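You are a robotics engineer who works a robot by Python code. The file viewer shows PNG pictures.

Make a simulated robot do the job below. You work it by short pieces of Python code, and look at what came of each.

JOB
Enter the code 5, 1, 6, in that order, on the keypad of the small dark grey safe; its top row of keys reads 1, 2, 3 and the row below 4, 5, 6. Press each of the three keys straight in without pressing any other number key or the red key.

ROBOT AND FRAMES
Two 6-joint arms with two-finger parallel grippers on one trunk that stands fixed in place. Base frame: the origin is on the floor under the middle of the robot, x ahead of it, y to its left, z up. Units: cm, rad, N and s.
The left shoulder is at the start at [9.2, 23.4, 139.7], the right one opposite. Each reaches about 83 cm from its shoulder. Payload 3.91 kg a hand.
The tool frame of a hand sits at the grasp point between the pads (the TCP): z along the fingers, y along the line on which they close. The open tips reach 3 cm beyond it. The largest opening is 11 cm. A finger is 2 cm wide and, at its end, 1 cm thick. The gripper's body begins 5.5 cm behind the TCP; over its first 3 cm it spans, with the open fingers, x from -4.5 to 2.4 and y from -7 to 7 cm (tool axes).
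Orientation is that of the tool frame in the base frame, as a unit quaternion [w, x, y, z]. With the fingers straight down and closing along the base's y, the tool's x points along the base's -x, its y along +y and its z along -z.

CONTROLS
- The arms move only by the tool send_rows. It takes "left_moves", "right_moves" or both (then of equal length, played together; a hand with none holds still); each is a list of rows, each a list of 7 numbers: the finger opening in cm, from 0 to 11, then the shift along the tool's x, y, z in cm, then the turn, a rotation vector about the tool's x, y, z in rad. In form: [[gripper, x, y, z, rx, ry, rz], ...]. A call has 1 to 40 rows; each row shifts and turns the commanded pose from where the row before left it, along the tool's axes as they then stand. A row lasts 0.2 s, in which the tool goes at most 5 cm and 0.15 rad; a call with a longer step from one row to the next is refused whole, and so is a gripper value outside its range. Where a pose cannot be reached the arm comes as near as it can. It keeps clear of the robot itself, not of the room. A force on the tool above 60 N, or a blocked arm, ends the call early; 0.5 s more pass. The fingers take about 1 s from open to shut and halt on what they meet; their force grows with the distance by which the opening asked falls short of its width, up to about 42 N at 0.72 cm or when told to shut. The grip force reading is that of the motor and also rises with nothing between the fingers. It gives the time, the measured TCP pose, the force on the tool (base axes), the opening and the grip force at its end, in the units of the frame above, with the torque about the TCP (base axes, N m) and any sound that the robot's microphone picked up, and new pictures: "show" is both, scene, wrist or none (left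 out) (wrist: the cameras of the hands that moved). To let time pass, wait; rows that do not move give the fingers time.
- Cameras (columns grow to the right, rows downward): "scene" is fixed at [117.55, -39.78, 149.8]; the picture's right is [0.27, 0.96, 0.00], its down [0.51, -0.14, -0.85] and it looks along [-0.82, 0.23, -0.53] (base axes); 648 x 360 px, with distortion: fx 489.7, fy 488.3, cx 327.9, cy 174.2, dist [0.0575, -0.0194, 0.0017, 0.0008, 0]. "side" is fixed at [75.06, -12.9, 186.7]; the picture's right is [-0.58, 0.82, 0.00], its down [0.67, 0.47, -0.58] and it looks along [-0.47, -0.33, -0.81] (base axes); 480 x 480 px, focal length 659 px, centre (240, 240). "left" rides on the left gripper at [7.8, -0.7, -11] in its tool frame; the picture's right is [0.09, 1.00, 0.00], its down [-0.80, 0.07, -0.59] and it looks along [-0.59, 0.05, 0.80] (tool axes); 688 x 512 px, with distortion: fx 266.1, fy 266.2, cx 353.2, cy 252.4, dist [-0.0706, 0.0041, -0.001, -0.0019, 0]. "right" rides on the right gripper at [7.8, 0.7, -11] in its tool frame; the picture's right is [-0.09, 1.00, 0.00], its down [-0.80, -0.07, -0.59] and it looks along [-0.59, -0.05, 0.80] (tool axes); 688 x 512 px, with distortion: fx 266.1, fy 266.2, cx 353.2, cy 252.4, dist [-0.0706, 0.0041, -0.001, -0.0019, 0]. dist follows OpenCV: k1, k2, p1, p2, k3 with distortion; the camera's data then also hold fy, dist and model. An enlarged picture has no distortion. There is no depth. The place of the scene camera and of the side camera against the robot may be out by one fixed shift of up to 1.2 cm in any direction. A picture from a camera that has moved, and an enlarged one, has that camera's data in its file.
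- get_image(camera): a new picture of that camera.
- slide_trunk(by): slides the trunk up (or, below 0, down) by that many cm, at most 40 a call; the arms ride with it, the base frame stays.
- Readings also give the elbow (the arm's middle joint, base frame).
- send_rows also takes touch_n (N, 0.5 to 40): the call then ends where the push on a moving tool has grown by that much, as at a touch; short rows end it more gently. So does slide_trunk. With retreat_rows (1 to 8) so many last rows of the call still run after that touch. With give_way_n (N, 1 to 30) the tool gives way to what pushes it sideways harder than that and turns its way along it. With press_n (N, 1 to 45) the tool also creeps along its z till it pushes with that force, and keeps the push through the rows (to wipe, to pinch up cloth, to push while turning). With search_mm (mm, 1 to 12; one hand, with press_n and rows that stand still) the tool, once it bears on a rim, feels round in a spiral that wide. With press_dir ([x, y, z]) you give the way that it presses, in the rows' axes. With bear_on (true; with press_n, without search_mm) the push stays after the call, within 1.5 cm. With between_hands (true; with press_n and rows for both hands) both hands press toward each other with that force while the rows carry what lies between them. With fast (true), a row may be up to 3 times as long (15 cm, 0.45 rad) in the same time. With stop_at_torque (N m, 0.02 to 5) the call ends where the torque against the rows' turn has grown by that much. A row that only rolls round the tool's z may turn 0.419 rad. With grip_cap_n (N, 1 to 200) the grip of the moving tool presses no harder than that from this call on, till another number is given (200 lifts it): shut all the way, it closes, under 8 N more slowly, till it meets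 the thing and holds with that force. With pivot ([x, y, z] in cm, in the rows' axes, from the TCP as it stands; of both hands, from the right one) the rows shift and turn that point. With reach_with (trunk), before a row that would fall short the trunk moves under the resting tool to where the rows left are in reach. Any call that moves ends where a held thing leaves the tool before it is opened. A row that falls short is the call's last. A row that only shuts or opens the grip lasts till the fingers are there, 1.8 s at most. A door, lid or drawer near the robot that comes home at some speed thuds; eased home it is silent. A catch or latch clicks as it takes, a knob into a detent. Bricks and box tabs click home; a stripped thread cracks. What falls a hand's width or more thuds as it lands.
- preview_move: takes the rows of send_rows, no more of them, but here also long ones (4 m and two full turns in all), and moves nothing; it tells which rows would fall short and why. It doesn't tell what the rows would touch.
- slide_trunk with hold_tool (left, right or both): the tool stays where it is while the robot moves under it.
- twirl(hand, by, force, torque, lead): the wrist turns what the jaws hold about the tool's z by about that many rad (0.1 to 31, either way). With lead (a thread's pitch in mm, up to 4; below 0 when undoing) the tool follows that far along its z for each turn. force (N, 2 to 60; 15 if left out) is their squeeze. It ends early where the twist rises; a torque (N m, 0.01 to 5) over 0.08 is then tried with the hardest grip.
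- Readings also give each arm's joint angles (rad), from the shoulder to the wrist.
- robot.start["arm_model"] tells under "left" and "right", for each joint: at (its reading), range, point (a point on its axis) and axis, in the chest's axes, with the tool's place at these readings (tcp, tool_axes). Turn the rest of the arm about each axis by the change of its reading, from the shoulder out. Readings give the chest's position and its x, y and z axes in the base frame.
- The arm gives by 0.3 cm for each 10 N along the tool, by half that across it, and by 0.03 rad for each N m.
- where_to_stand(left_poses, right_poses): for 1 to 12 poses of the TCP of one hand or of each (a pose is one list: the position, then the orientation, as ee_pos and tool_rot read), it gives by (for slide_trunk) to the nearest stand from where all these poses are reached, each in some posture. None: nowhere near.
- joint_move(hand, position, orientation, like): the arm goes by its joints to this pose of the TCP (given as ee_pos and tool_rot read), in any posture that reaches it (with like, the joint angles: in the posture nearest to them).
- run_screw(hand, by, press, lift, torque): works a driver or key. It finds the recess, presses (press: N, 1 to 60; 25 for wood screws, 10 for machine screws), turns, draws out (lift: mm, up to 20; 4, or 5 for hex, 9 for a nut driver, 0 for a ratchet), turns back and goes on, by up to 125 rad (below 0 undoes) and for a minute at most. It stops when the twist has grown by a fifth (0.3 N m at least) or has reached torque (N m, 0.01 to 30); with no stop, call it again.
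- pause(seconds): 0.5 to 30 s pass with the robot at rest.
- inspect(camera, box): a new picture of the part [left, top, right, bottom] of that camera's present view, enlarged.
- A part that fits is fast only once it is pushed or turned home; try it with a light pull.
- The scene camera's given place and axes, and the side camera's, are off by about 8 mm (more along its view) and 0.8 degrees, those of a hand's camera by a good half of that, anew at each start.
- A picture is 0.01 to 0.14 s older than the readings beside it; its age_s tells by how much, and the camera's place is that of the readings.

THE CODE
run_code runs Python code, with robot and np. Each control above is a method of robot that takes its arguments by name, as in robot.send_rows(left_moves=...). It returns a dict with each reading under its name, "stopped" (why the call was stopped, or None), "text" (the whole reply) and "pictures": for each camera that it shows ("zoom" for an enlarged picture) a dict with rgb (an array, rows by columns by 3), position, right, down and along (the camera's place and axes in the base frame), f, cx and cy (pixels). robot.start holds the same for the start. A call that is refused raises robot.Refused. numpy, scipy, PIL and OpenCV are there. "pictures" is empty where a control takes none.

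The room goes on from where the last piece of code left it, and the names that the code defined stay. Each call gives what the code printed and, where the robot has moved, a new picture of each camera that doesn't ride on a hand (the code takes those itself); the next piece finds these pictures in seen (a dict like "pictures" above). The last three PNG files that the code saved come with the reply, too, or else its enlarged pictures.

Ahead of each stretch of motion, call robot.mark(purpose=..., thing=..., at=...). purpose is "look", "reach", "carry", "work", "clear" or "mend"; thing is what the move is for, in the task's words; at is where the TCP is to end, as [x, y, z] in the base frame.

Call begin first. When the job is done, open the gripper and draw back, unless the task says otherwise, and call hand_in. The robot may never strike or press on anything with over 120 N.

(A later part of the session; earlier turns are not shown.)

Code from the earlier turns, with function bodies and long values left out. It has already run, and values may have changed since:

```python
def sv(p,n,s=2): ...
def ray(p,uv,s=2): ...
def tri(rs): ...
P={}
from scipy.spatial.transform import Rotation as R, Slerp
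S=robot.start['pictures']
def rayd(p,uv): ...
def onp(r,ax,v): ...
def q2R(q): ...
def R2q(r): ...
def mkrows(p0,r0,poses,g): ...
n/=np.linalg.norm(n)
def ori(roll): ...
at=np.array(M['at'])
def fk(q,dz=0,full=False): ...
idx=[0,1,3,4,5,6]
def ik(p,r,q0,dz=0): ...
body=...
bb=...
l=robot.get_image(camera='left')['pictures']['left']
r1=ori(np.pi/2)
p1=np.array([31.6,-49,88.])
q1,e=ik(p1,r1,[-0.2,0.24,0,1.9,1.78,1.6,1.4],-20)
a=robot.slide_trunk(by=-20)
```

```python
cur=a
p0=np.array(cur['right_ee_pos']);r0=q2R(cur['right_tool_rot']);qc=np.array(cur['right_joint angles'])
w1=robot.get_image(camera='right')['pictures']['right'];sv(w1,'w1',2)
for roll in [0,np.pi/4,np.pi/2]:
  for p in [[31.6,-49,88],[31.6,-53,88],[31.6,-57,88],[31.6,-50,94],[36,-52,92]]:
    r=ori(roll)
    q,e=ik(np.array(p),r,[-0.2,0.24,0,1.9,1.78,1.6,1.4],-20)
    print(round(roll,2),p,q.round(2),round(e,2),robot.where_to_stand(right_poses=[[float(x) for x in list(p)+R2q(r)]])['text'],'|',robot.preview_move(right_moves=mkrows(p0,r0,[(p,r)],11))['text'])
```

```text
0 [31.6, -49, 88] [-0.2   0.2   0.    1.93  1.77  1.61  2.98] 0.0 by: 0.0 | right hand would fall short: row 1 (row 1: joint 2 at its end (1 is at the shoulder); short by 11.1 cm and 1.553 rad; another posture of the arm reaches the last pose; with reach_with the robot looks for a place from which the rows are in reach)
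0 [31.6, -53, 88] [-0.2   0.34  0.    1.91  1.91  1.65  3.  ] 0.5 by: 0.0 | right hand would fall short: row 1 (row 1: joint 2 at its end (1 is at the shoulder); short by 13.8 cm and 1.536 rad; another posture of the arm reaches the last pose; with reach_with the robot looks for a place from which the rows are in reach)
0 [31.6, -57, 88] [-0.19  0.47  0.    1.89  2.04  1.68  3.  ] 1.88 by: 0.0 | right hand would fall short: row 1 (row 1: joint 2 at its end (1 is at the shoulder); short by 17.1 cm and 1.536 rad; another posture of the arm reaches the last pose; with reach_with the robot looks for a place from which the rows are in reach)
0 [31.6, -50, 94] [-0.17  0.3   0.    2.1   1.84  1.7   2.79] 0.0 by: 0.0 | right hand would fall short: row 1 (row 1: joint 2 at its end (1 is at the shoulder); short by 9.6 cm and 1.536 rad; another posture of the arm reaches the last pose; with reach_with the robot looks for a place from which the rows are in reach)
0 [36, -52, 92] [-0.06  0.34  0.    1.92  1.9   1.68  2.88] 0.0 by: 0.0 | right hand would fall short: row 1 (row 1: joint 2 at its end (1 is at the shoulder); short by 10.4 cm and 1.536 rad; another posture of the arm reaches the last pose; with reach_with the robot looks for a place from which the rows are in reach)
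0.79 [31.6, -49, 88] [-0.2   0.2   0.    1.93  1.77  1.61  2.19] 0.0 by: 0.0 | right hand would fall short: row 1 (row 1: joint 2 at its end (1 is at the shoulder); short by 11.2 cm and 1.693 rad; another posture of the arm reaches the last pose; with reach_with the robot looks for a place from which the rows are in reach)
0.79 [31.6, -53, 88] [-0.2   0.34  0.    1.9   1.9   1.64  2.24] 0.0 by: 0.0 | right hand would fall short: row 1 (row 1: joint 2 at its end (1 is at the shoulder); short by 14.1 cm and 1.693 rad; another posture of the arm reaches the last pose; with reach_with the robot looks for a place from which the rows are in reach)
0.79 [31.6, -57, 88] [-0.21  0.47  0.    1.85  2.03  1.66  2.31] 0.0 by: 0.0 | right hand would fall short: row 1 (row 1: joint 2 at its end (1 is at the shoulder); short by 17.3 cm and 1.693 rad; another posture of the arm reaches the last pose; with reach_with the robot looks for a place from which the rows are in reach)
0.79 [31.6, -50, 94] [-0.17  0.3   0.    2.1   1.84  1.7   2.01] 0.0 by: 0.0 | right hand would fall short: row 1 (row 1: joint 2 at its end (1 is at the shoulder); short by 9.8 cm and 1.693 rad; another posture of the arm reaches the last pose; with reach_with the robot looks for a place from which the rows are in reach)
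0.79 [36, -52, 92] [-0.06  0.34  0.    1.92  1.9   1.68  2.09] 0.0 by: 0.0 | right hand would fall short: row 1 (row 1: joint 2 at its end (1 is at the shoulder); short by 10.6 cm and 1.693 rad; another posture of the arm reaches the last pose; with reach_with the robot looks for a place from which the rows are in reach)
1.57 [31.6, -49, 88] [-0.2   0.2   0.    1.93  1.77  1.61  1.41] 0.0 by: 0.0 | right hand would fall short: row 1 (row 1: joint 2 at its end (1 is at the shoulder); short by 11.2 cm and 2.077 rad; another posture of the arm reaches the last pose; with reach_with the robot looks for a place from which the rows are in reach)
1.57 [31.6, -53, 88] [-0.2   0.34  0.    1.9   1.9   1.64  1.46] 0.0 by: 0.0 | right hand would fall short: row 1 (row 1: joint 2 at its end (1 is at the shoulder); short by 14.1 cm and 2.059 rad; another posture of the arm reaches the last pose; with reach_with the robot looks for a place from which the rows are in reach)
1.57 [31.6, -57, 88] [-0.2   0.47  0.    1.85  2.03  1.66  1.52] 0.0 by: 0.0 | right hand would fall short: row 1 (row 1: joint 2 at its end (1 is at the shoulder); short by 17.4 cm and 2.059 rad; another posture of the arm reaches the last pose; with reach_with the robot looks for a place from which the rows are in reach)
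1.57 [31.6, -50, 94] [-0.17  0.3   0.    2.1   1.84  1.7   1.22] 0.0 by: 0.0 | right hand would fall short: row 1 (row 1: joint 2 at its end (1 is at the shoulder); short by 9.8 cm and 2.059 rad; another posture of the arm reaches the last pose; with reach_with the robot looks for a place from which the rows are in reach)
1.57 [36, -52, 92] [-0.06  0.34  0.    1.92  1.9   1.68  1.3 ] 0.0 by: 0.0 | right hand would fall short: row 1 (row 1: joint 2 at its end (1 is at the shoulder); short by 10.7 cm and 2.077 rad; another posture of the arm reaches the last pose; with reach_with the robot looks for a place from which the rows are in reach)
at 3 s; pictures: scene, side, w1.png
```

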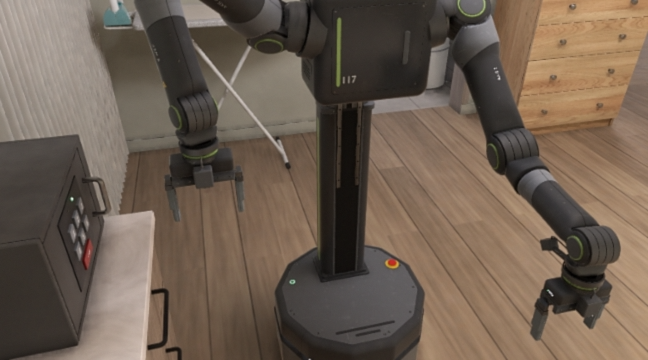

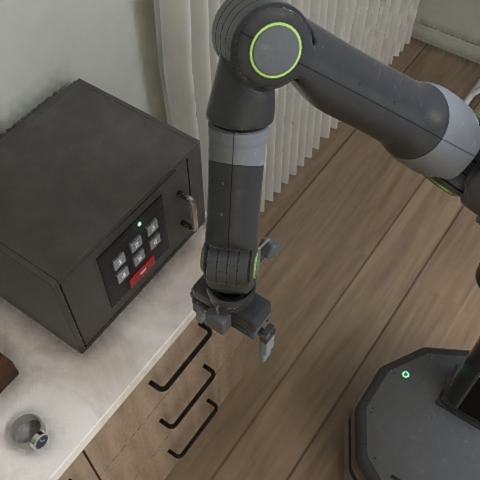

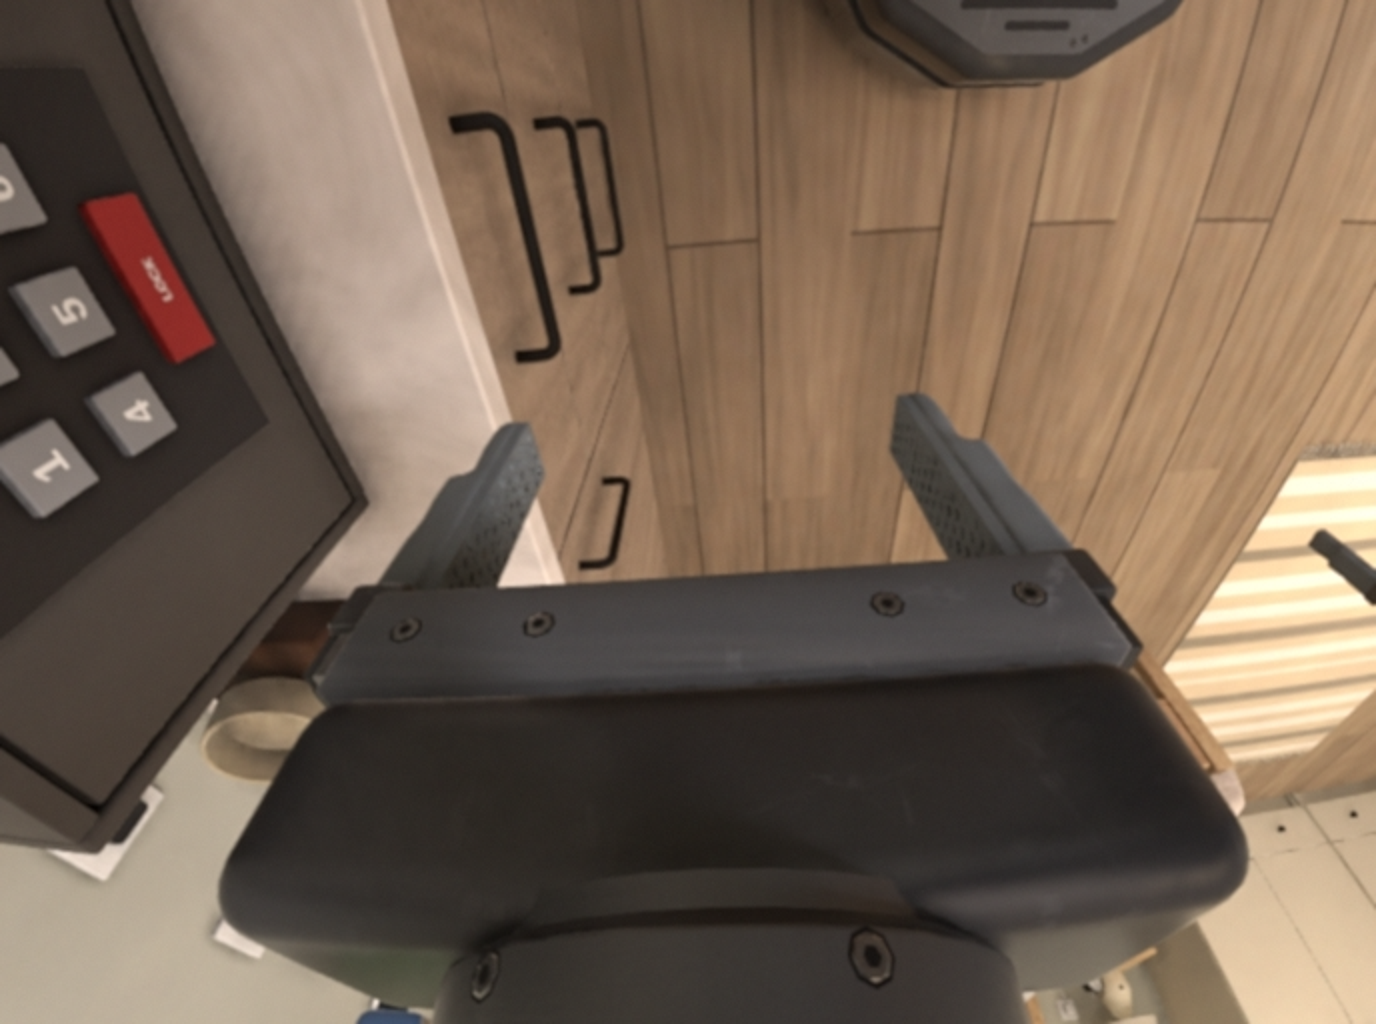

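```python
def evalpath(q1,dz=-20):
    pa=fk(qc,dz)[0];pb=fk(q1,dz)[0];ymin=0;dev=0;dev2=0;zmin=999;bz=999
    for t in np.linspace(0,1,41):
        p,r,js=fk(qc+(q1-qc)*t,dz,True)
        b=p+r.apply(body);i=b[:,1].argmin()
        if b[i,1]<ymin:ymin=b[i,1];bb=b[i]
        s=np.clip((p-pa)@(pb-pa)/((pb-pa)@(pb-pa)),0,1);dev=max(dev,np.linalg.norm(p-pa-s*(pb-pa)));dev2=max(dev2,np.linalg.norm(p-pa-t*(pb-pa)))
        zmin=min(zmin,p[2]);bz=min(bz,b[:,2].min())
    return bb.round(1),round(dev,1),round(dev2,1),round(zmin,1),round(bz,1)
for p in [[31.6,-49,88],[34,-49,92],[36,-50,94]]:
  for tilt in [0,0.3,0.6]:
    r=R.from_rotvec([tilt,0,0])*ori(np.pi/2)
    for g in [[-0.2,0.24,0,1.9,1.78,1.6,1.4],[-0.2,0.24,0,1.9,-1.37,-1.6,-1.7]]:
        q,e=ik(np.array(p),r,g,-20)
        print(p,tilt,q.round(2),round(e,2),*evalpath(q))
```

```text
[31.6, -49, 88] 0 [-0.2   0.2   0.    1.93  1.77  1.61  1.41] 0.0 [ 34.8 -61.4 103. ] 17.5 19.3 88.0 83.5
[31.6, -49, 88] 0 [-0.2   0.2   0.    1.93 -1.37 -1.61 -1.73] 0.0 [ 32.6 -65.2  83.9] 13.0 15.4 87.0 81.9
[31.6, -49, 88] 0.3 [-0.17  0.29  0.    2.09  2.12  1.78  1.28] 0.0 [ 34.4 -62.1 103.6] 18.5 20.8 88.0 85.3
[31.6, -49, 88] 0.3 [-0.17  0.29  0.    2.09 -1.02 -1.78 -1.87] 0.0 [ 32.  -61.6  84.5] 9.8 11.9 87.8 82.8
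[31.6, -49, 88] 0.6 [-0.14  0.47  0.    2.19  2.57  2.01  1.34] 0.53 [ 35.6 -63.8 104.3] 20.2 22.8 87.7 85.1
[31.6, -49, 88] 0.6 [-0.14  0.47  0.    2.19 -0.57 -2.01 -1.8 ] 0.54 [ 28.9 -59.5 102.2] 7.3 9.4 87.7 83.9
[34, -49, 92] 0 [-0.11  0.24  0.    1.99  1.79  1.65  1.27] 0.0 [ 36.1 -60.2 107.1] 18.9 19.1 92.0 87.5
[34, -49, 92] 0 [-0.11  0.24  0.    1.99 -1.35 -1.65 -1.88] 0.0 [ 35.5 -64.6  87.2] 12.0 14.4 90.6 84.7
[34, -49, 92] 0.3 [-0.06  0.34  0.    2.14  2.14  1.88  1.16] 0.0 [ 35.4 -61.4 107.9] 21.0 21.4 92.0 89.3
[34, -49, 92] 0.3 [-0.06  0.34  0.    2.14 -1.   -1.88 -1.99] 0.0 [ 34.5 -61.7  88.3] 9.4 11.6 91.3 85.6
[34, -49, 92] 0.6 [-0.06  0.46  0.    2.19  2.51  2.01  1.26] 2.92 [ 36.9 -63.1 107.1] 21.6 22.7 90.2 87.6
[34, -49, 92] 0.6 [-0.06  0.46  0.    2.19 -0.63 -2.01 -1.88] 2.93 [ 32.3 -59.4  87.3] 7.2 9.6 90.2 85.5
[36, -50, 94] 0 [-0.04  0.29  0.    1.99  1.84  1.69  1.21] 0.0 [ 36.  -60.6 107.8] 19.5 19.7 94.0 89.5
[36, -50, 94] 0 [-0.04  0.29  0.    1.99 -1.3  -1.69 -1.93] 0.0 [ 37.  -65.2  89.4] 11.2 14.2 92.4 86.3
[36, -50, 94] 0.3 [0.01 0.4  0.   2.12 2.19 1.93 1.12] 0.0 [ 36.3 -62.  110.1] 22.1 22.2 94.0 91.3
[36, -50, 94] 0.3 [ 0.01  0.4   0.    2.12 -0.95 -1.93 -2.02] 0.0 [ 35.8 -62.7  90.6] 8.9 11.7 93.1 87.3
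[36, -50, 94] 0.6 [-0.    0.52  0.    2.15  2.56  2.01  1.27] 3.94 [ 38.2 -64.  108.6] 23.0 23.0 91.5 88.9
[36, -50, 94] 0.6 [-0.    0.52  0.    2.15 -0.58 -2.01 -1.87] 3.95 [ 33.8 -60.6  88.8] 6.7 9.7 91.5 86.8
at 3 s; pictures: none, as the robot has not moved
```

```python
p1=np.array([31.6,-47,89.]);r1=R.from_rotvec([0.3,0,0])*ori(np.pi/2)
q1,e=ik(p1,r1,[-0.2,0.24,0,1.9,-1.37,-1.6,-1.7],-20);print(q1.round(2),e,evalpath(q1))
robot.mark(purpose='reach',thing='key 5 of the safe keypad',at=[float(x) for x in p1])
a=robot.joint_move(hand='right',position=[float(x) for x in p1],orientation=[float(x) for x in R2q(r1)],like=[float(x) for x in q1]);print(a['text']);cur=a
w2=robot.get_image(camera='right')['pictures']['right'];sv(w2,'w2',2)
```

```text
[-0.16  0.21  0.    2.13 -1.1  -1.77 -1.93] 8.689897953938444e-14 (array([ 33. , -60.3,  84.5]), np.float64(10.6), np.float64(12.0), np.float64(88.2), np.float64(82.7))
Traceback (most recent call last):
  File "code11", line 5, in <module>
    a=robot.joint_move(hand='right',position=[float(x) for x in p1],orientation=[float(x) for x in R2q(r1)],like=[float(x) for x in q1]);print(a['text']);cur=a
Refused: it found no way there; nothing moved
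at 3 s; pictures: scene, side
```

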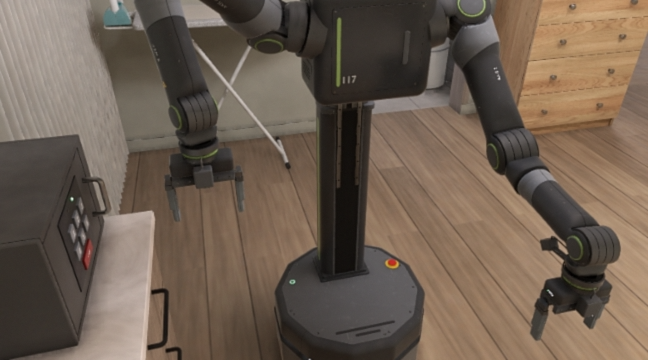

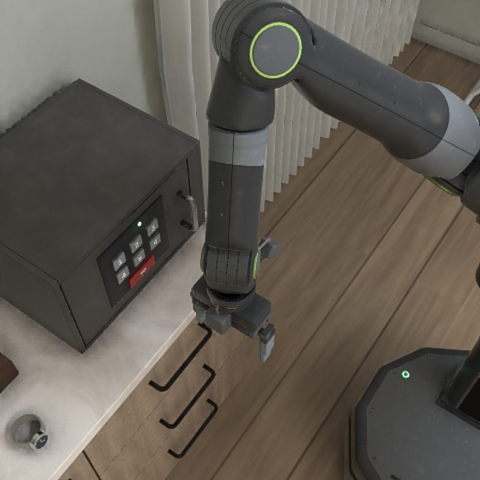

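```python
GA=[-0.2,0.24,0,1.9,1.78,1.6,1.4];GB=[-0.2,0.24,0,1.9,-1.37,-1.6,-1.7]
done=False
for p in [[33,-45,89],[36,-44,91],[33,-42,89],[37,-41,92]]:
  for tilt,g in [(0,GA),(0,GB),(0.25,GB)]:
    p1=np.array(p,float);r1=R.from_rotvec([tilt,0,0])*ori(np.pi/2)
    q1,e=ik(p1,r1,g,-20);ev=evalpath(q1);print(p,tilt,q1.round(2),round(e,2),*ev)
    if e>.05 or ev[0][1]<-61 or ev[2]>19.5: continue
    robot.mark(purpose='reach',thing='key 5 of the safe keypad',at=[float(x) for x in p1])
    try:
        a=robot.joint_move(hand='right',position=[float(x) for x in p1],orientation=[float(x) for x in R2q(r1)],like=[float(x) for x in q1]);print(a['text']);cur=a;done=True;break
    except robot.Refused as ex: print('   refused',ex)
  if done:break
if done: w2=robot.get_image(camera='right')['pictures']['right'];sv(w2,'w2',2)
```

```text
[33, -45, 89] 0 [-0.16  0.06  0.    1.95  1.63  1.57  1.34] 0.0 [ 36.3 -58.8 104.4] 16.2 18.4 89.0 84.5
   refused it found no way there; nothing moved
[33, -45, 89] 0 [-0.16  0.06  0.    1.95 -1.51 -1.57 -1.8 ] 0.0 [ 34.3 -63.4  83.2] 15.0 16.4 86.9 81.6
[33, -45, 89] 0.25 [-0.12  0.11  0.    2.09 -1.24 -1.7  -1.95] 0.0 [ 29.9 -60.7 100. ] 12.2 13.4 87.7 82.1
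   refused it found no way there; nothing moved
[36, -44, 91] 0 [-0.06  0.04  0.    1.93  1.61  1.58  1.27] 0.0 [ 37.7 -58.1 106.4] 17.8 18.7 91.0 86.5
   refused it found no way there; nothing moved
[36, -44, 91] 0 [-0.06  0.04  0.    1.93 -1.53 -1.58 -1.88] 0.0 [ 36.7 -63.5  84.8] 15.7 16.9 88.6 83.1
[36, -44, 91] 0.25 [-0.02  0.09  0.    2.06 -1.27 -1.73 -2.02] 0.0 [ 31.4 -60.8 101.2] 13.1 14.2 89.5 83.7
   refused it found no way there; nothing moved
[33, -42, 89] 0 [-0.16 -0.06  0.    1.95  1.53  1.52  1.34] 0.0 [ 37.2 -57.  104.6] 14.7 17.7 89.0 84.5
   refused it found no way there; nothing moved
[33, -42, 89] 0 [-0.16 -0.06  0.    1.95 -1.61 -1.52 -1.8 ] 0.0 [ 29.3 -62.3  98.3] 16.9 17.3 85.9 80.4
[33, -42, 89] 0.25 [-0.12 -0.03  0.    2.09 -1.36 -1.64 -1.97] 0.0 [ 29.5 -60.3  98.8] 14.0 14.2 86.7 80.9
   refused it found no way there; nothing moved
[37, -41, 92] 0 [-0.03 -0.06  0.    1.94  1.51  1.55  1.23] 0.0 [ 38.9 -56.3 107.6] 17.1 18.2 92.0 87.4
   refused it found no way there; nothing moved
[37, -41, 92] 0 [-0.03 -0.06  0.    1.94 -1.63 -1.55 -1.91] 0.0 [ 37.8 -62.4  84.2] 17.7 17.8 88.5 82.7
[37, -41, 92] 0.25 [ 0.02 -0.03  0.    2.06 -1.39 -1.69 -2.07] 0.0 [ 31.4 -60.6 100.6] 15.1 15.3 89.4 83.3
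   refused it found no way there; nothing moved
at 3 s; pictures: scene, side
```

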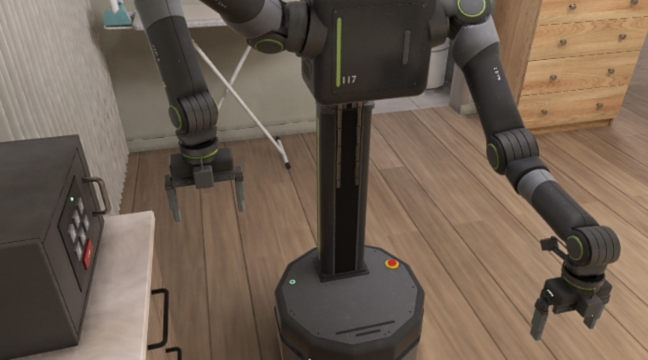

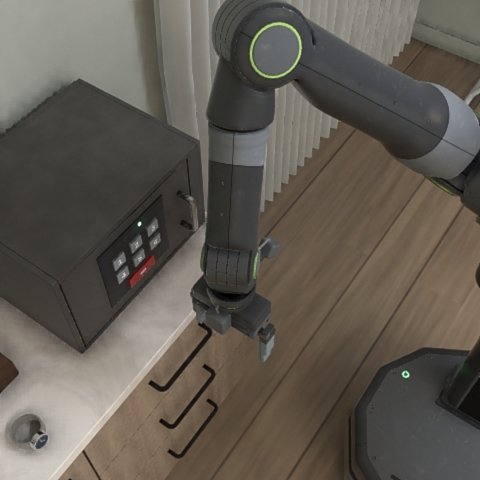

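```python
for g,tilt in [(GA,0),(GB,0.3)]:
    p1=np.array([31.6,-48,89.]);r1=R.from_rotvec([tilt,0,0])*ori(np.pi/2)
    q1,e=ik(p1,r1,g,-20)
    off=p0-fk(qc,-20)[0]
    poses=[]
    for t in np.linspace(0,1,37)[1:]:
        p,r=fk(qc+(q1-qc)*t,-20);poses.append((p+off*(1-t),r))
    print(robot.preview_move(right_moves=mkrows(p0,r0,poses,0))['text'])
for d in [[0,0,0],[0,-2,0],[0,-5,0],[0,-8,0],[0,-12,0],[5,0,0],[0,0,5],[0,2,0],[0,0,-3]]:
    print(d,ik(p0+d-off,r0,qc,-20)[0].round(2),robot.preview_move(right_moves=mkrows(p0,r0,[(p0+d,r0)],11))['text'])
print(robot.where_to_stand(right_poses=[[float(x) for x in list(p0)+R2q(r0)]])['text'])
```

```text
right hand would fall short: row 18, 19, 20, 21, 22, 23, 24, 25, 26, 27, 28, 29, 30, 31, 32, 33, 34, 35, 36 (row 18: joint 1 at its end (1 is at the shoulder); short by 0.8 cm and 0.105 rad; another posture of the arm reaches the last pose; with reach_with the robot looks for a place from which the rows are in reach)
every row is in reach
[0, 0, 0] [-0.8   2.55  0.    2.12  2.06 -0.4   0.45] every row is in reach
[0, -2, 0] [-0.79  2.47  0.    2.08  2.04 -0.46  0.4 ] every row is in reach
[0, -5, 0] [-0.77  2.36  0.    2.01  2.02 -0.55  0.31] every row is in reach
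[0, -8, 0] [-0.75  2.26  0.    1.94  2.02 -0.64  0.22] every row is in reach
[0, -12, 0] [-0.74  2.18  0.    1.82  2.05 -0.72  0.08] every row is in reach
[5, 0, 0] [-0.81  2.57  0.    2.    2.35 -0.41  0.15] right hand would fall short: row 1 (row 1: joint 2 at its end (1 is at the shoulder); short by 4.7 cm and 0.0 rad; the last pose is in reach with the trunk moved by 5.0 cm; with reach_with the robot looks for a place from which the rows are in reach)
[0, 0, 5] [-0.56  2.41  0.    2.15  2.03 -0.66  0.45] every row is in reach
[0, 2, 0] [-0.78  2.57  0.    2.17  2.01 -0.37  0.52] right hand would fall short: row 1 (row 1: joint 2 at its end (1 is at the shoulder); short by 1.7 cm and 0.0 rad; another posture of the arm reaches the last pose; with reach_with the robot looks for a place from which the rows are in reach)
[0, 0, -3] [-0.91  2.57  0.    2.1   2.01 -0.29  0.48] right hand would fall short: row 1 (row 1: joint 2 at its end (1 is at the shoulder); short by 2.4 cm and 0.0 rad; another posture of the arm reaches the last pose; with reach_with the robot looks for a place from which the rows are in reach)
by: 0.0
at 3 s; pictures: scene, side
```

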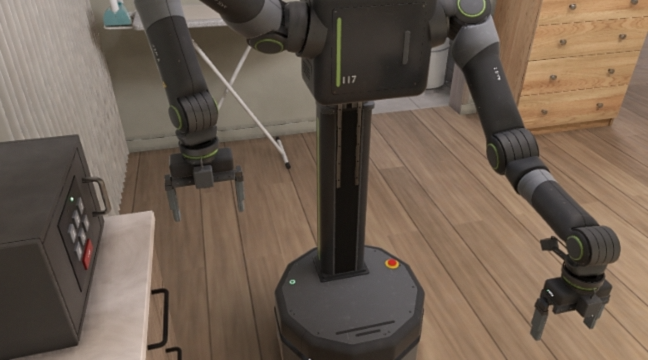

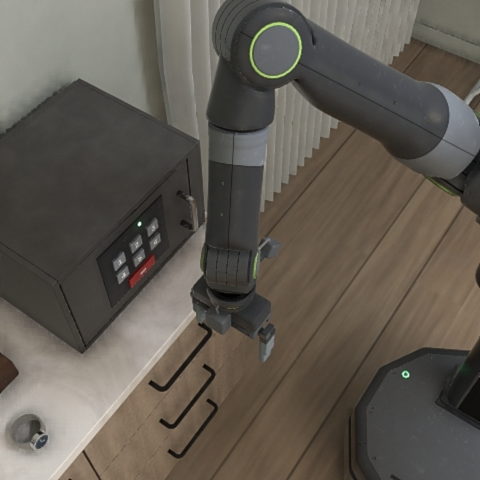

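```python
RP=ori(np.pi/2)
pe=np.array([31.5,-55,87.8])
qe,_=ik(pe,RP,GB,-20)
qm,_=ik(np.array([31.6,-49,89.]),R.from_rotvec([0.35,0,0])*RP,GB,-20)
qmid=qc+(qm-qc)*0.8
def swing(N,extra=np.zeros(3)):
    out=[];qs=[]
    for u in np.linspace(0,1,N+1)[1:]:
        t=0.75*u**1.6+0.25*u
        q=(1-t)**2*qc+2*t*(1-t)*qmid+t*t*qe
        p,r=fk(q,-20);out.append((p+off*(1-t)+extra*np.sin(np.pi*t),r));qs.append(q)
    return out,qs
poses,qs=swing(28)
rows=mkrows(p0,r0,poses,0)
for (p,r),q,row in zip(poses,qs,rows):
    b=p+r.apply(body[4:])
    print(p.round(1),'tip',(p+r.apply([0,0,3])).round(1),'body ymin,zmin',b[:,1].min().round(1),b[:,2].min().round(1),'elbow',fk(q,-20,True)[2][3].round(0),q.round(2),round(np.linalg.norm(row[1:4]),2),round(np.linalg.norm(row[4:]),3))
for N in [24,28,34]:
    for ex in [[0,0,0],[0,-.3,0],[0,.3,0]]:
        print(N,ex,robot.preview_move(right_moves=mkrows(p0,r0,swing(N,np.array(ex))[0],0))['text'][:200])
```

```text
[ 36.6 -42.2  94.8] tip [ 36.6 -42.2  91.8] body ymin,zmin -49.3 100.2 elbow [ 24. -46. 140.] [-0.79  2.5   0.    2.12  1.99 -0.42  0.4 ] 0.75 0.078
[ 36.2 -43.1  94.7] tip [ 36.3 -43.1  91.7] body ymin,zmin -50.3 100.1 elbow [ 23. -48. 140.] [-0.77  2.44  0.    2.12  1.91 -0.46  0.34] 0.95 0.095
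[ 35.9 -44.1  94.6] tip [ 35.9 -44.2  91.6] body ymin,zmin -51.4 99.9 elbow [ 21. -49. 139.] [-0.75  2.38  0.    2.12  1.82 -0.5   0.27] 1.09 0.108
[ 35.5 -45.2  94.4] tip [ 35.7 -45.3  91.4] body ymin,zmin -52.4 99.5 elbow [ 19. -51. 138.] [-0.73  2.31  0.    2.12  1.72 -0.55  0.2 ] 1.2 0.118
[ 35.3 -46.5  94.1] tip [ 35.5 -46.6  91.1] body ymin,zmin -53.4 98.9 elbow [ 18. -52. 137.] [-0.71  2.23  0.    2.12  1.62 -0.6   0.12] 1.28 0.125
[ 35.1 -47.7  93.7] tip [ 35.4 -48.   90.7] body ymin,zmin -54.3 98.2 elbow [ 16. -54. 135.] [-0.69  2.15  0.    2.12  1.51 -0.65  0.03] 1.35 0.13
[ 35.1 -49.1  93.2] tip [ 35.5 -49.4  90.3] body ymin,zmin -55.1 97.4 elbow [ 14. -55. 133.] [-0.66  2.06  0.    2.12  1.39 -0.71 -0.06] 1.4 0.133
[ 35.1 -50.4  92.7] tip [ 35.7 -50.8  89.8] body ymin,zmin -56.6 96.4 elbow [ 12. -56. 131.] [-0.64  1.97  0.    2.12  1.27 -0.76 -0.15] 1.42 0.134
[ 35.3 -51.7  92.1] tip [ 36.  -52.3  89.3] body ymin,zmin -58.1 95.2 elbow [ 10. -57. 129.] [-0.61  1.88  0.    2.11  1.14 -0.82 -0.24] 1.43 0.133
[ 35.5 -53.   91.6] tip [ 36.3 -53.7  88.8] body ymin,zmin -59.4 93.8 elbow [  8. -58. 126.] [-0.58  1.79  0.    2.11  1.01 -0.88 -0.34] 1.42 0.131
[ 35.8 -54.2  91. ] tip [ 36.8 -55.1  88.3] body ymin,zmin -60.4 92.5 elbow [  7. -58. 124.] [-0.56  1.7   0.    2.11  0.88 -0.94 -0.43] 1.37 0.128
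[ 36.2 -55.3  90.5] tip [ 37.3 -56.4  87.9] body ymin,zmin -61.0 91.1 elbow [  5. -58. 121.] [-0.53  1.61  0.    2.1   0.75 -1.   -0.53] 1.3 0.124
[ 36.5 -56.4  90.1] tip [ 37.7 -57.6  87.6] body ymin,zmin -61.4 89.8 elbow [  4. -58. 118.] [-0.5   1.51  0.    2.1   0.62 -1.05 -0.63] 1.19 0.12
[ 36.8 -57.3  89.7] tip [ 38.1 -58.7  87.4] body ymin,zmin -61.4 88.6 elbow [  3. -58. 115.] [-0.48  1.42  0.    2.09  0.48 -1.11 -0.72] 1.06 0.115
[ 37.  -58.2  89.4] tip [ 38.4 -59.8  87.3] body ymin,zmin -61.2 87.6 elbow [  2. -57. 112.] [-0.45  1.33  0.    2.09  0.35 -1.17 -0.81] 0.9 0.111
[ 37.1 -58.8  89.2] tip [ 38.5 -60.6  87.2] body ymin,zmin -60.7 86.7 elbow [  1. -56. 109.] [-0.42  1.24  0.    2.08  0.21 -1.22 -0.9 ] 0.73 0.107
[ 37.  -59.4  89. ] tip [ 38.4 -61.4  87.2] body ymin,zmin -59.9 86.0 elbow [  1. -55. 106.] [-0.4   1.15  0.    2.07  0.08 -1.28 -0.99] 0.56 0.103
[ 36.8 -59.7  88.8] tip [ 38.2 -61.9  87.2] body ymin,zmin -58.9 85.4 elbow [  0. -54. 103.] [-0.38  1.06  0.    2.06 -0.05 -1.33 -1.08] 0.43 0.1
[ 36.5 -59.9  88.7] tip [ 37.8 -62.2  87.3] body ymin,zmin -58.7 84.9 elbow [  0. -52. 101.] [-0.35  0.97  0.    2.05 -0.18 -1.38 -1.16] 0.4 0.098
[ 36.1 -59.9  88.5] tip [ 37.2 -62.4  87.3] body ymin,zmin -58.2 84.5 elbow [  0. -50.  98.] [-0.33  0.89  0.    2.03 -0.31 -1.42 -1.24] 0.47 0.095
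[ 35.5 -59.7  88.4] tip [ 36.5 -62.3  87.3] body ymin,zmin -57.5 84.2 elbow [  1. -49.  96.] [-0.31  0.82  0.    2.02 -0.43 -1.46 -1.31] 0.6 0.093
[ 34.9 -59.3  88.3] tip [ 35.7 -62.   87.4] body ymin,zmin -56.6 84.0 elbow [  1. -47.  94.] [-0.29  0.74  0.    2.   -0.55 -1.5  -1.38] 0.73 0.091
[ 34.3 -58.7  88.2] tip [ 34.9 -61.6  87.4] body ymin,zmin -55.5 83.8 elbow [  1. -45.  93.] [-0.27  0.67  0.    1.99 -0.67 -1.54 -1.44] 0.84 0.089
[ 33.6 -58.1  88. ] tip [ 34.1 -61.   87.5] body ymin,zmin -54.3 83.7 elbow [  1. -43.  91.] [-0.25  0.61  0.    1.97 -0.78 -1.57 -1.49] 0.93 0.086
[ 33.  -57.4  88. ] tip [ 33.3 -60.3  87.5] body ymin,zmin -53.0 83.5 elbow [  2. -42.  90.] [-0.24  0.55  0.    1.95 -0.89 -1.6  -1.54] 0.97 0.082
[ 32.4 -56.6  87.9] tip [ 32.6 -59.5  87.6] body ymin,zmin -51.8 83.5 elbow [  2. -40.  89.] [-0.23  0.5   0.    1.92 -0.99 -1.62 -1.59] 0.98 0.078
[ 31.9 -55.8  87.8] tip [ 32.  -58.8  87.7] body ymin,zmin -50.5 83.4 elbow [  2. -38.  88.] [-0.21  0.45  0.    1.9  -1.08 -1.64 -1.62] 0.94 0.074
[ 31.5 -55.   87.8] tip [ 31.5 -58.   87.8] body ymin,zmin -49.6 83.3 elbow [  3. -37.  87.] [-0.21  0.41  0.    1.87 -1.17 -1.65 -1.65] 0.87 0.069
24 [0, 0, 0] right hand would fall short: row 13, 14, 15, 16, 17, 18, 19, 20, 21, 22, 23, 24 (row 13: joint 1 at its end (1 is at the shoulder); short by 0.8 cm and 0.105 rad; another posture of the arm reaches th
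24 [0, -0.3, 0] every row is in reach
24 [0, 0.3, 0] right hand would fall short: row 13, 14, 15, 16, 17, 18, 19, 20, 21, 22, 23, 24 (row 13: joint 1 at its end (1 is at the shoulder); short by 0.8 cm and 0.105 rad; another posture of the arm reaches th
28 [0, 0, 0] right hand would fall short: row 15, 16, 17, 18, 19, 20, 21, 22, 23, 24, 26, 28 (row 15: joint 1 at its end (1 is at the shoulder); short by 0.7 cm and 0.087 rad; another posture of the arm reaches th
28 [0, -0.3, 0] right hand would fall short: row 15, 16, 17, 18, 19, 20, 21, 22, 23, 24, 26, 28 (row 15: joint 1 at its end (1 is at the shoulder); short by 0.7 cm and 0.07 rad; another posture of the arm reaches the
28 [0, 0.3, 0] right hand would fall short: row 15, 16, 17, 18, 19, 20, 21, 22, 23, 24, 26, 28 (row 15: joint 1 at its end (1 is at the shoulder); short by 0.7 cm and 0.087 rad; another posture of the arm reaches th
34 [0, 0, 0] right hand would fall short: row 18, 19, 20, 21, 22, 23, 24, 25, 26, 27, 28, 29, 31, 33 (row 18: joint 1 at its end (1 is at the shoulder); short by 0.6 cm and 0.07 rad; another posture of the arm rea
34 [0, -0.3, 0] every row is in reach
34 [0, 0.3, 0] right hand would fall short: row 18, 19, 20, 21, 22, 23, 24, 25, 26, 27, 28, 29, 31, 33, 34 (row 18: joint 1 at its end (1 is at the shoulder); short by 0.6 cm and 0.07 rad; another posture of the arm
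at 3 s; pictures: scene, side
```

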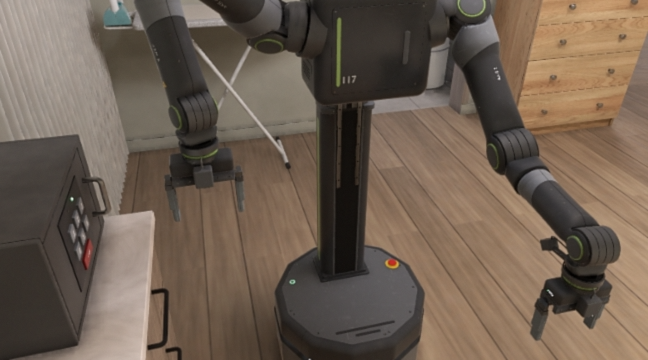

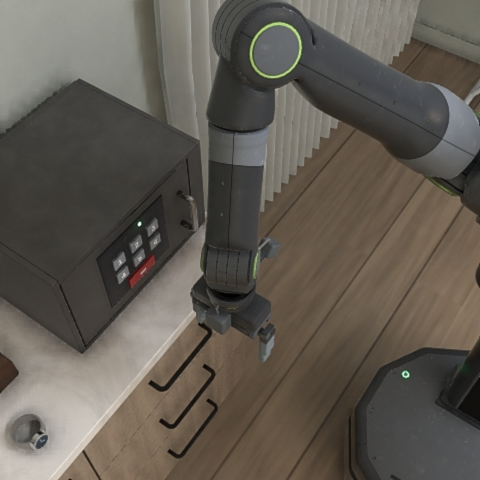

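```python
def jac(q):
    p,r=fk(q,-20);J=[]
    for i in idx:
        d=np.zeros(7);d[i]=1e-5;pp,rr=fk(q+d,-20);J.append(np.r_[(pp-p)/100,(rr*r.inv()).as_rotvec()*0.3]/1e-5)
    return np.array(J).T
p1=np.array([31.6,-48,89.]);r1=R.from_rotvec([0.35,0,0])*RP
q1,_=ik(p1,r1,GB,-20);print(q1.round(2))
for t in np.linspace(0,1,21):
    q=qc+(q1-qc)*t;J=jac(q);U,s,Vt=np.linalg.svd(J);p,r=fk(q,-20)
    print(round(t,2),q.round(2),round(np.linalg.det(J)*1e4,2),Vt[-1].round(2),p.round(1),(p+r.apply([0,0,3]))[1].round(1),(p+r.apply(body[4:]))[:,1].min().round(1))
def lin(N,ex):
    out=[]
    for t in np.linspace(0,1,N+1)[1:]:
        p,r=fk(qc+(q1-qc)*t,-20);out.append((p+off*(1-t)+np.array([0,ex,0])*np.sin(np.pi*t),r))
    return out
for N in [22,26,30,36]:
    print(N,[(ex,robot.preview_move(right_moves=mkrows(p0,r0,lin(N,ex),0))['text'][:5]) for ex in [.3,0,-.2,-.4,-.6,-.9]])
```

```text
[-0.15  0.28  0.    2.15 -0.99 -1.83 -1.92]
0.0 [-0.8   2.54  0.    2.12  2.05 -0.39  0.45] 1.28 [-0.1   0.15 -0.17  0.72  0.03 -0.65] [ 36.5 -41.4  95. ] -41.4 -48.5
0.05 [-0.77  2.43  0.    2.12  1.9  -0.47  0.33] 1.27 [ 0.14 -0.23  0.19 -0.71 -0.12  0.61] [ 35.8 -43.2  95. ] -43.2 -50.4
0.1 [-0.74  2.32  0.    2.12  1.74 -0.54  0.21] 1.18 [ 0.27 -0.41  0.2  -0.64 -0.35  0.44] [ 35.2 -44.9  94.7] -44.9 -52.1
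0.15 [-0.7   2.2   0.    2.12  1.59 -0.61  0.09] 1.0 [ 0.43 -0.6   0.12 -0.3  -0.6  -0.02] [ 34.8 -46.5  94.2] -46.7 -53.5
0.2 [-0.67  2.09  0.    2.13  1.44 -0.68 -0.03] 0.74 [-0.44  0.59 -0.07  0.12  0.63  0.21] [ 34.6 -48.1  93.6] -48.4 -54.5
0.25 [-0.64  1.98  0.    2.13  1.29 -0.75 -0.14] 0.4 [-0.44  0.57 -0.04  0.04  0.62  0.31] [ 34.6 -49.7  92.8] -50.0 -56.0
0.3 [-0.61  1.86  0.    2.13  1.14 -0.83 -0.26] -0.02 [-0.43  0.56 -0.02 -0.01  0.6   0.38] [ 34.7 -51.1  92.1] -51.6 -57.8
0.35 [-0.57  1.75  0.    2.13  0.98 -0.9  -0.38] -0.49 [-0.43  0.55 -0.   -0.03  0.58  0.43] [ 35.  -52.3  91.3] -53.0 -59.0
0.4 [-0.54  1.64  0.    2.13  0.83 -0.97 -0.5 ] -1.0 [-0.42  0.54  0.01 -0.03  0.56  0.47] [ 35.4 -53.4  90.6] -54.3 -59.8
0.45 [-0.51  1.53  0.    2.13  0.68 -1.04 -0.62] -1.55 [-0.42  0.54  0.03 -0.    0.53  0.5 ] [ 35.8 -54.3  90. ] -55.4 -60.2
0.5 [-0.48  1.41  0.    2.13  0.53 -1.11 -0.74] -2.11 [ 0.41 -0.54 -0.03 -0.05 -0.51 -0.52] [ 36.2 -55.1  89.5] -56.3 -60.0
0.55 [-0.44  1.3   0.    2.14  0.38 -1.19 -0.86] -2.67 [ 0.39 -0.56 -0.04 -0.13 -0.48 -0.54] [ 36.6 -55.6  89.2] -57.1 -59.5
0.6 [-0.41  1.19  0.    2.14  0.23 -1.26 -0.97] -3.2 [-0.37  0.57  0.04  0.23  0.43  0.54] [ 36.8 -56.   88.9] -57.6 -58.5
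0.65 [-0.38  1.07  0.    2.14  0.07 -1.33 -1.09] -3.71 [-0.34  0.59  0.05  0.34  0.36  0.54] [ 36.9 -56.1  88.8] -58.0 -57.2
0.7 [-0.35  0.96  0.    2.14 -0.08 -1.4  -1.21] -4.16 [ 0.29 -0.6  -0.06 -0.45 -0.25 -0.53] [ 36.8 -55.9  88.7] -58.0 -55.6
0.75 [-0.31  0.85  0.    2.14 -0.23 -1.47 -1.33] -4.54 [ 0.24 -0.6  -0.09 -0.56 -0.12 -0.49] [ 36.4 -55.5  88.7] -57.8 -54.7
0.8 [-0.28  0.73  0.    2.14 -0.38 -1.55 -1.45] -4.85 [-0.18  0.59  0.11  0.65 -0.02  0.43] [ 35.8 -54.7  88.7] -57.2 -53.3
0.85 [-0.25  0.62  0.    2.15 -0.53 -1.62 -1.57] -5.08 [-0.13  0.58  0.14  0.7  -0.15  0.35] [ 35.  -53.6  88.7] -56.2 -51.4
0.9 [-0.21  0.51  0.    2.15 -0.69 -1.69 -1.69] -5.21 [-0.08  0.56  0.15  0.72 -0.26  0.27] [ 34.  -52.2  88.8] -54.9 -49.2
0.95 [-0.18  0.4   0.    2.15 -0.84 -1.76 -1.8 ] -5.26 [ 0.02 -0.55 -0.14 -0.72  0.35 -0.19] [ 32.9 -50.3  88.9] -53.1 -46.5
1.0 [-0.15  0.28  0.    2.15 -0.99 -1.83 -1.92] -5.21 [-0.03 -0.55 -0.11 -0.7   0.42 -0.12] [ 31.6 -48.   89. ] -50.8 -43.7
22 [(0.3, 'right'), (0, 'every'), (-0.2, 'every'), (-0.4, 'every'), (-0.6, 'every'), (-0.9, 'every')]
26 [(0.3, 'right'), (0, 'right'), (-0.2, 'every'), (-0.4, 'every'), (-0.6, 'every'), (-0.9, 'every')]
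30 [(0.3, 'right'), (0, 'right'), (-0.2, 'right'), (-0.4, 'every'), (-0.6, 'every'), (-0.9, 'every')]
36 [(0.3, 'right'), (0, 'every'), (-0.2, 'every'), (-0.4, 'every'), (-0.6, 'every'), (-0.9, 'every')]
at 3 s; pictures: scene, side
```

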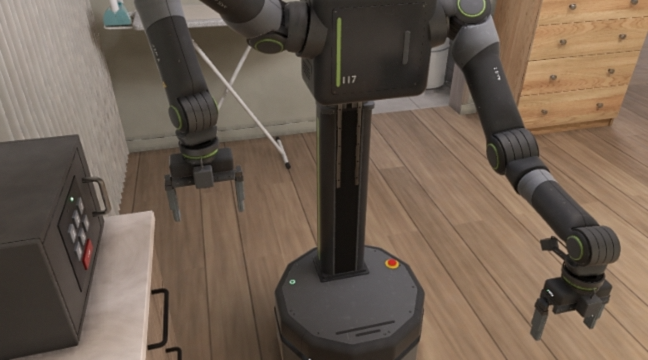

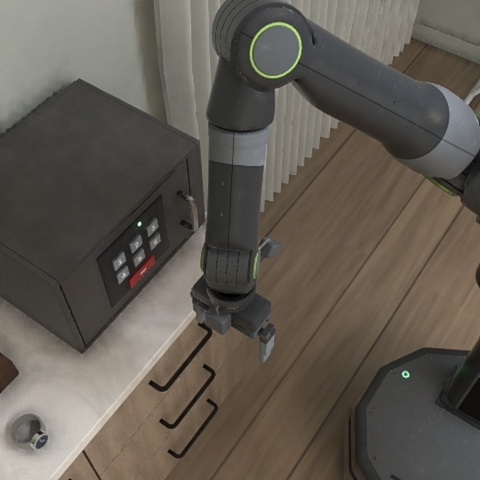

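```python
pe=np.array([31.5,-56.5,87.8])
def path(n1,n2,ex,T=0.55):
    out=[]
    for t in np.linspace(0,T,n1+1)[1:]:
        p,r=fk(qc+(q1-qc)*t,-20);out.append((p+off*(1-t)+np.array([0,ex,0])*np.sin(np.pi*t),r))
    pa,ra=out[-1];v=pa-out[-2][0];pm=pa+v*n2*0.25
    sl=Slerp([0,1],R.concatenate([ra,RP]))
    for u in np.linspace(0,1,n2+1)[1:]:
        s=u+0.4*u*(1-u)
        out.append(((1-s)**2*pa+2*s*(1-s)*pm+s*s*pe,sl(min(s,1))))
    return out
poses=path(16,11,-0.7);rows=mkrows(p0,r0,poses,0);q=qc
for i,((p,r),row) in enumerate(zip(poses,rows)):
    q,e=ik(p-off*0.5,r,qc+(q1-qc)*0.55*(i+1)/16 if i<16 else q,-20)
    b=p+r.apply(body[4:])
    print(p.round(1),'tip y',(p+r.apply([0,0,3]))[1].round(1),'body',b[b[:,1].argmin()].round(1),b[:,2].min().round(1),q.round(2),round(np.linalg.norm(row[4:]),3))
tail=[(P[k]-n*2.3,RP) for k in '516']
for n1 in [14,16,18]:
    print([(ex,robot.preview_move(right_moves=mkrows(p0,r0,path(n1,11,ex)+tail,0))['text'][:60]) for ex in [-.4,-.7,-1.0]])
```

```text
[ 36.3 -42.8  94.7] tip y -42.8 body [ 34.8 -50.  100.3] 100.2 [-0.79  2.47  0.    2.11  1.96 -0.43  0.35] 0.133
[ 35.9 -44.   94.6] tip y -44.1 body [ 35.2 -51.3 100.2] 99.9 [-0.77  2.39  0.    2.11  1.85 -0.49  0.27] 0.128
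[ 35.5 -45.3  94.4] tip y -45.3 body [ 35.6 -52.5 100.1] 99.5 [-0.74  2.31  0.    2.11  1.75 -0.54  0.19] 0.127
[ 35.2 -46.5  94.1] tip y -46.6 body [ 36.1 -53.5 100. ] 99.0 [-0.72  2.23  0.    2.11  1.64 -0.59  0.1 ] 0.125
[ 35.  -47.7  93.7] tip y -47.9 body [ 36.6 -54.4  99.8] 98.3 [-0.69  2.15  0.    2.11  1.54 -0.64  0.02] 0.123
[ 34.9 -48.8  93.2] tip y -49.1 body [ 37.  -55.1  99.7] 97.5 [-0.67  2.07  0.    2.11  1.43 -0.69 -0.06] 0.121
[ 34.8 -49.9  92.8] tip y -50.3 body [ 26.6 -56.2 102.4] 96.7 [-0.63  1.98  0.    2.11  1.33 -0.75 -0.15] 0.118
[ 34.9 -51.   92.3] tip y -51.4 body [ 27.1 -57.5 102. ] 95.8 [-0.59  1.87  0.    2.11  1.22 -0.84 -0.25] 0.115
[ 35.  -51.9  91.7] tip y -52.5 body [ 27.6 -58.7 101.7] 94.7 [-0.62  1.87  0.    2.11  1.12 -0.8  -0.29] 0.112
[ 35.2 -52.8  91.2] tip y -53.5 body [ 28.1 -59.6 101.4] 93.6 [-0.65  1.85  0.    2.11  1.01 -0.79 -0.32] 0.109
[ 35.4 -53.6  90.8] tip y -54.4 body [ 28.6 -60.2 101.3] 92.5 [-0.59  1.73  0.    2.11  0.91 -0.89 -0.43] 0.105
[ 35.7 -54.4  90.3] tip y -55.3 body [ 29.1 -60.7 101.1] 91.4 [-0.56  1.64  0.    2.11  0.8  -0.94 -0.52] 0.102
[ 36.  -55.   89.9] tip y -56.1 body [ 29.6 -60.9 101.1] 90.3 [-0.53  1.56  0.    2.11  0.7  -1.   -0.6 ] 0.098
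[ 36.3 -55.6  89.6] tip y -56.7 body [ 30.  -60.9 101.1] 89.3 [-0.51  1.48  0.    2.11  0.59 -1.05 -0.68] 0.094
[ 36.5 -56.   89.3] tip y -57.3 body [ 30.3 -60.6 101.1] 88.4 [-0.48  1.4   0.    2.12  0.49 -1.1  -0.76] 0.091
[ 36.8 -56.4  89. ] tip y -57.8 body [ 30.6 -60.2 101.2] 87.7 [-0.46  1.33  0.    2.12  0.39 -1.15 -0.84] 0.087
[ 36.8 -56.6  88.9] tip y -58.4 body [ 31.1 -58.6 101.7] 87.1 [-0.35  1.16  0.    2.12  0.26 -1.38 -1.  ] 0.142
[ 36.7 -56.7  88.7] tip y -58.8 body [ 31.6 -56.9 101.9] 86.6 [-0.29  1.02  0.    2.12  0.09 -1.53 -1.15] 0.135
[ 36.4 -56.8  88.6] tip y -59.1 body [ 31.9 -55.4 101.9] 86.2 [-0.24  0.9   0.    2.1  -0.09 -1.63 -1.28] 0.127
[ 36.  -56.9  88.5] tip y -59.4 body [ 27.6 -54.4  91.4] 85.7 [-0.21  0.8   0.    2.08 -0.27 -1.68 -1.39] 0.119
[ 35.4 -56.9  88.3] tip y -59.5 body [ 27.3 -53.8  91.4] 85.2 [-0.2   0.71  0.    2.05 -0.44 -1.69 -1.48] 0.112
[ 34.9 -56.9  88.2] tip y -59.6 body [ 26.9 -53.2  91.2] 84.8 [-0.19  0.64  0.    2.02 -0.59 -1.69 -1.54] 0.104
[ 34.2 -56.8  88.1] tip y -59.7 body [ 26.5 -52.7  91.1] 84.5 [-0.19  0.59  0.    1.99 -0.73 -1.69 -1.59] 0.097
[ 33.5 -56.8  88. ] tip y -59.7 body [ 26.  -52.2  90.9] 84.1 [-0.19  0.54  0.    1.95 -0.85 -1.68 -1.61] 0.089
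[ 32.8 -56.7  87.9] tip y -59.7 body [ 25.5 -51.7  90.6] 83.8 [-0.2   0.51  0.    1.92 -0.95 -1.67 -1.62] 0.081
[ 32.2 -56.6  87.9] tip y -59.6 body [ 25.  -51.3  90.4] 83.5 [-0.21  0.48  0.    1.89 -1.05 -1.66 -1.63] 0.074
[ 31.5 -56.5  87.8] tip y -59.5 body [ 38.6 -51.1  83.3] 83.3 [-0.21  0.46  0.    1.86 -1.12 -1.66 -1.63] 0.066
[(-0.4, 'every row is in reach'), (-0.7, 'every row is in reach'), (-1.0, 'every row is in reach')]
[(-0.4, 'every row is in reach'), (-0.7, 'every row is in reach'), (-1.0, "right hand would fall short: row 9 (row 9: the arm can't tak")]
[(-0.4, 'every row is in reach'), (-0.7, 'every row is in reach'), (-1.0, 'every row is in reach')]
at 3 s; pictures: scene, side
```

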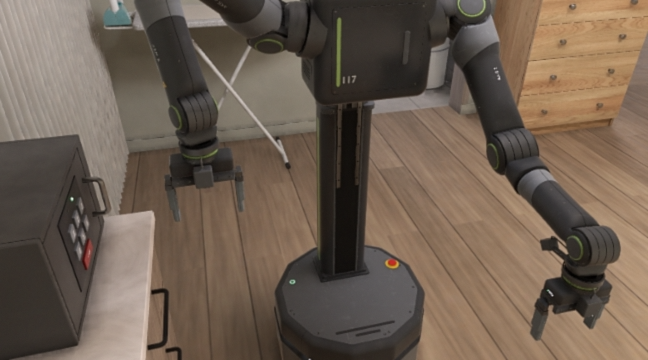

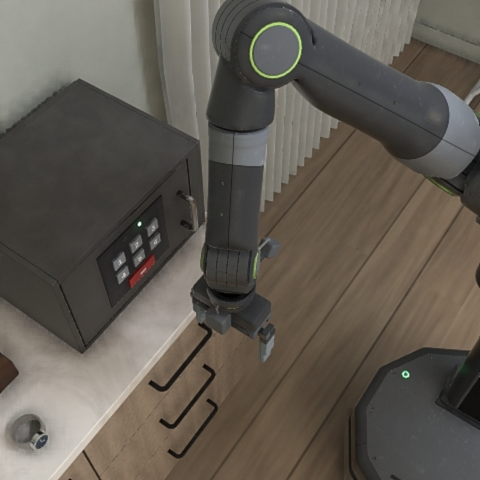

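```python
rows=mkrows(p0,r0,path(16,11,-0.7),0)
robot.mark(purpose='reach',thing='key 5 of the safe keypad',at=[float(x) for x in pe])
a=robot.send_rows(right_moves=rows,show='wrist');print(a['text']);cur=a
w2=a['pictures']['right'];sv(w2,'w2',2)
```

```text
time_s: 9.4
left_ee_pos: [64.07, 23.41, 73.5]
left_tool_rot: [-0.001, 0.0, 1.0, 0.001]
left_force: [0.1, 0.5, -0.3]
left_wrist_torque: [0.01, -0.03, -0.03]
left_finger_gap: 11.02
left_gripper_force: 0.1
left_joint angles: [0.777, 0.136, 0.0, 0.768, 0.166, -1.527, 0.075]
left_elbow: [35.09, 25.18, 95.81]
right_ee_pos: [31.3, -56.56, 88.0]
right_tool_rot: [-0.502, -0.498, 0.503, -0.498]
right_force: [-0.3, 0.0, -0.2]
right_wrist_torque: [0.01, -0.01, 0.01]
right_finger_gap: 0.01
right_gripper_force: 31.6
right_joint angles: [-0.22, 0.459, 0.0, 1.874, -1.121, -1.66, -1.625]
right_elbow: [2.11, -39.19, 88.25]
right joints allow a turn about the tool's z of: [4.538, -1.222]
trunk travel left (down, up): [-68.7, 25.3]
chest position: [0.35, -0.11, 119.14]
chest axes: [[1.0, 0.0, -0.0034], [0.0, 1.0, 0.0009], [0.0034, -0.0009, 1.0]]
at 9 s; pictures: scene, side, w2.png
```

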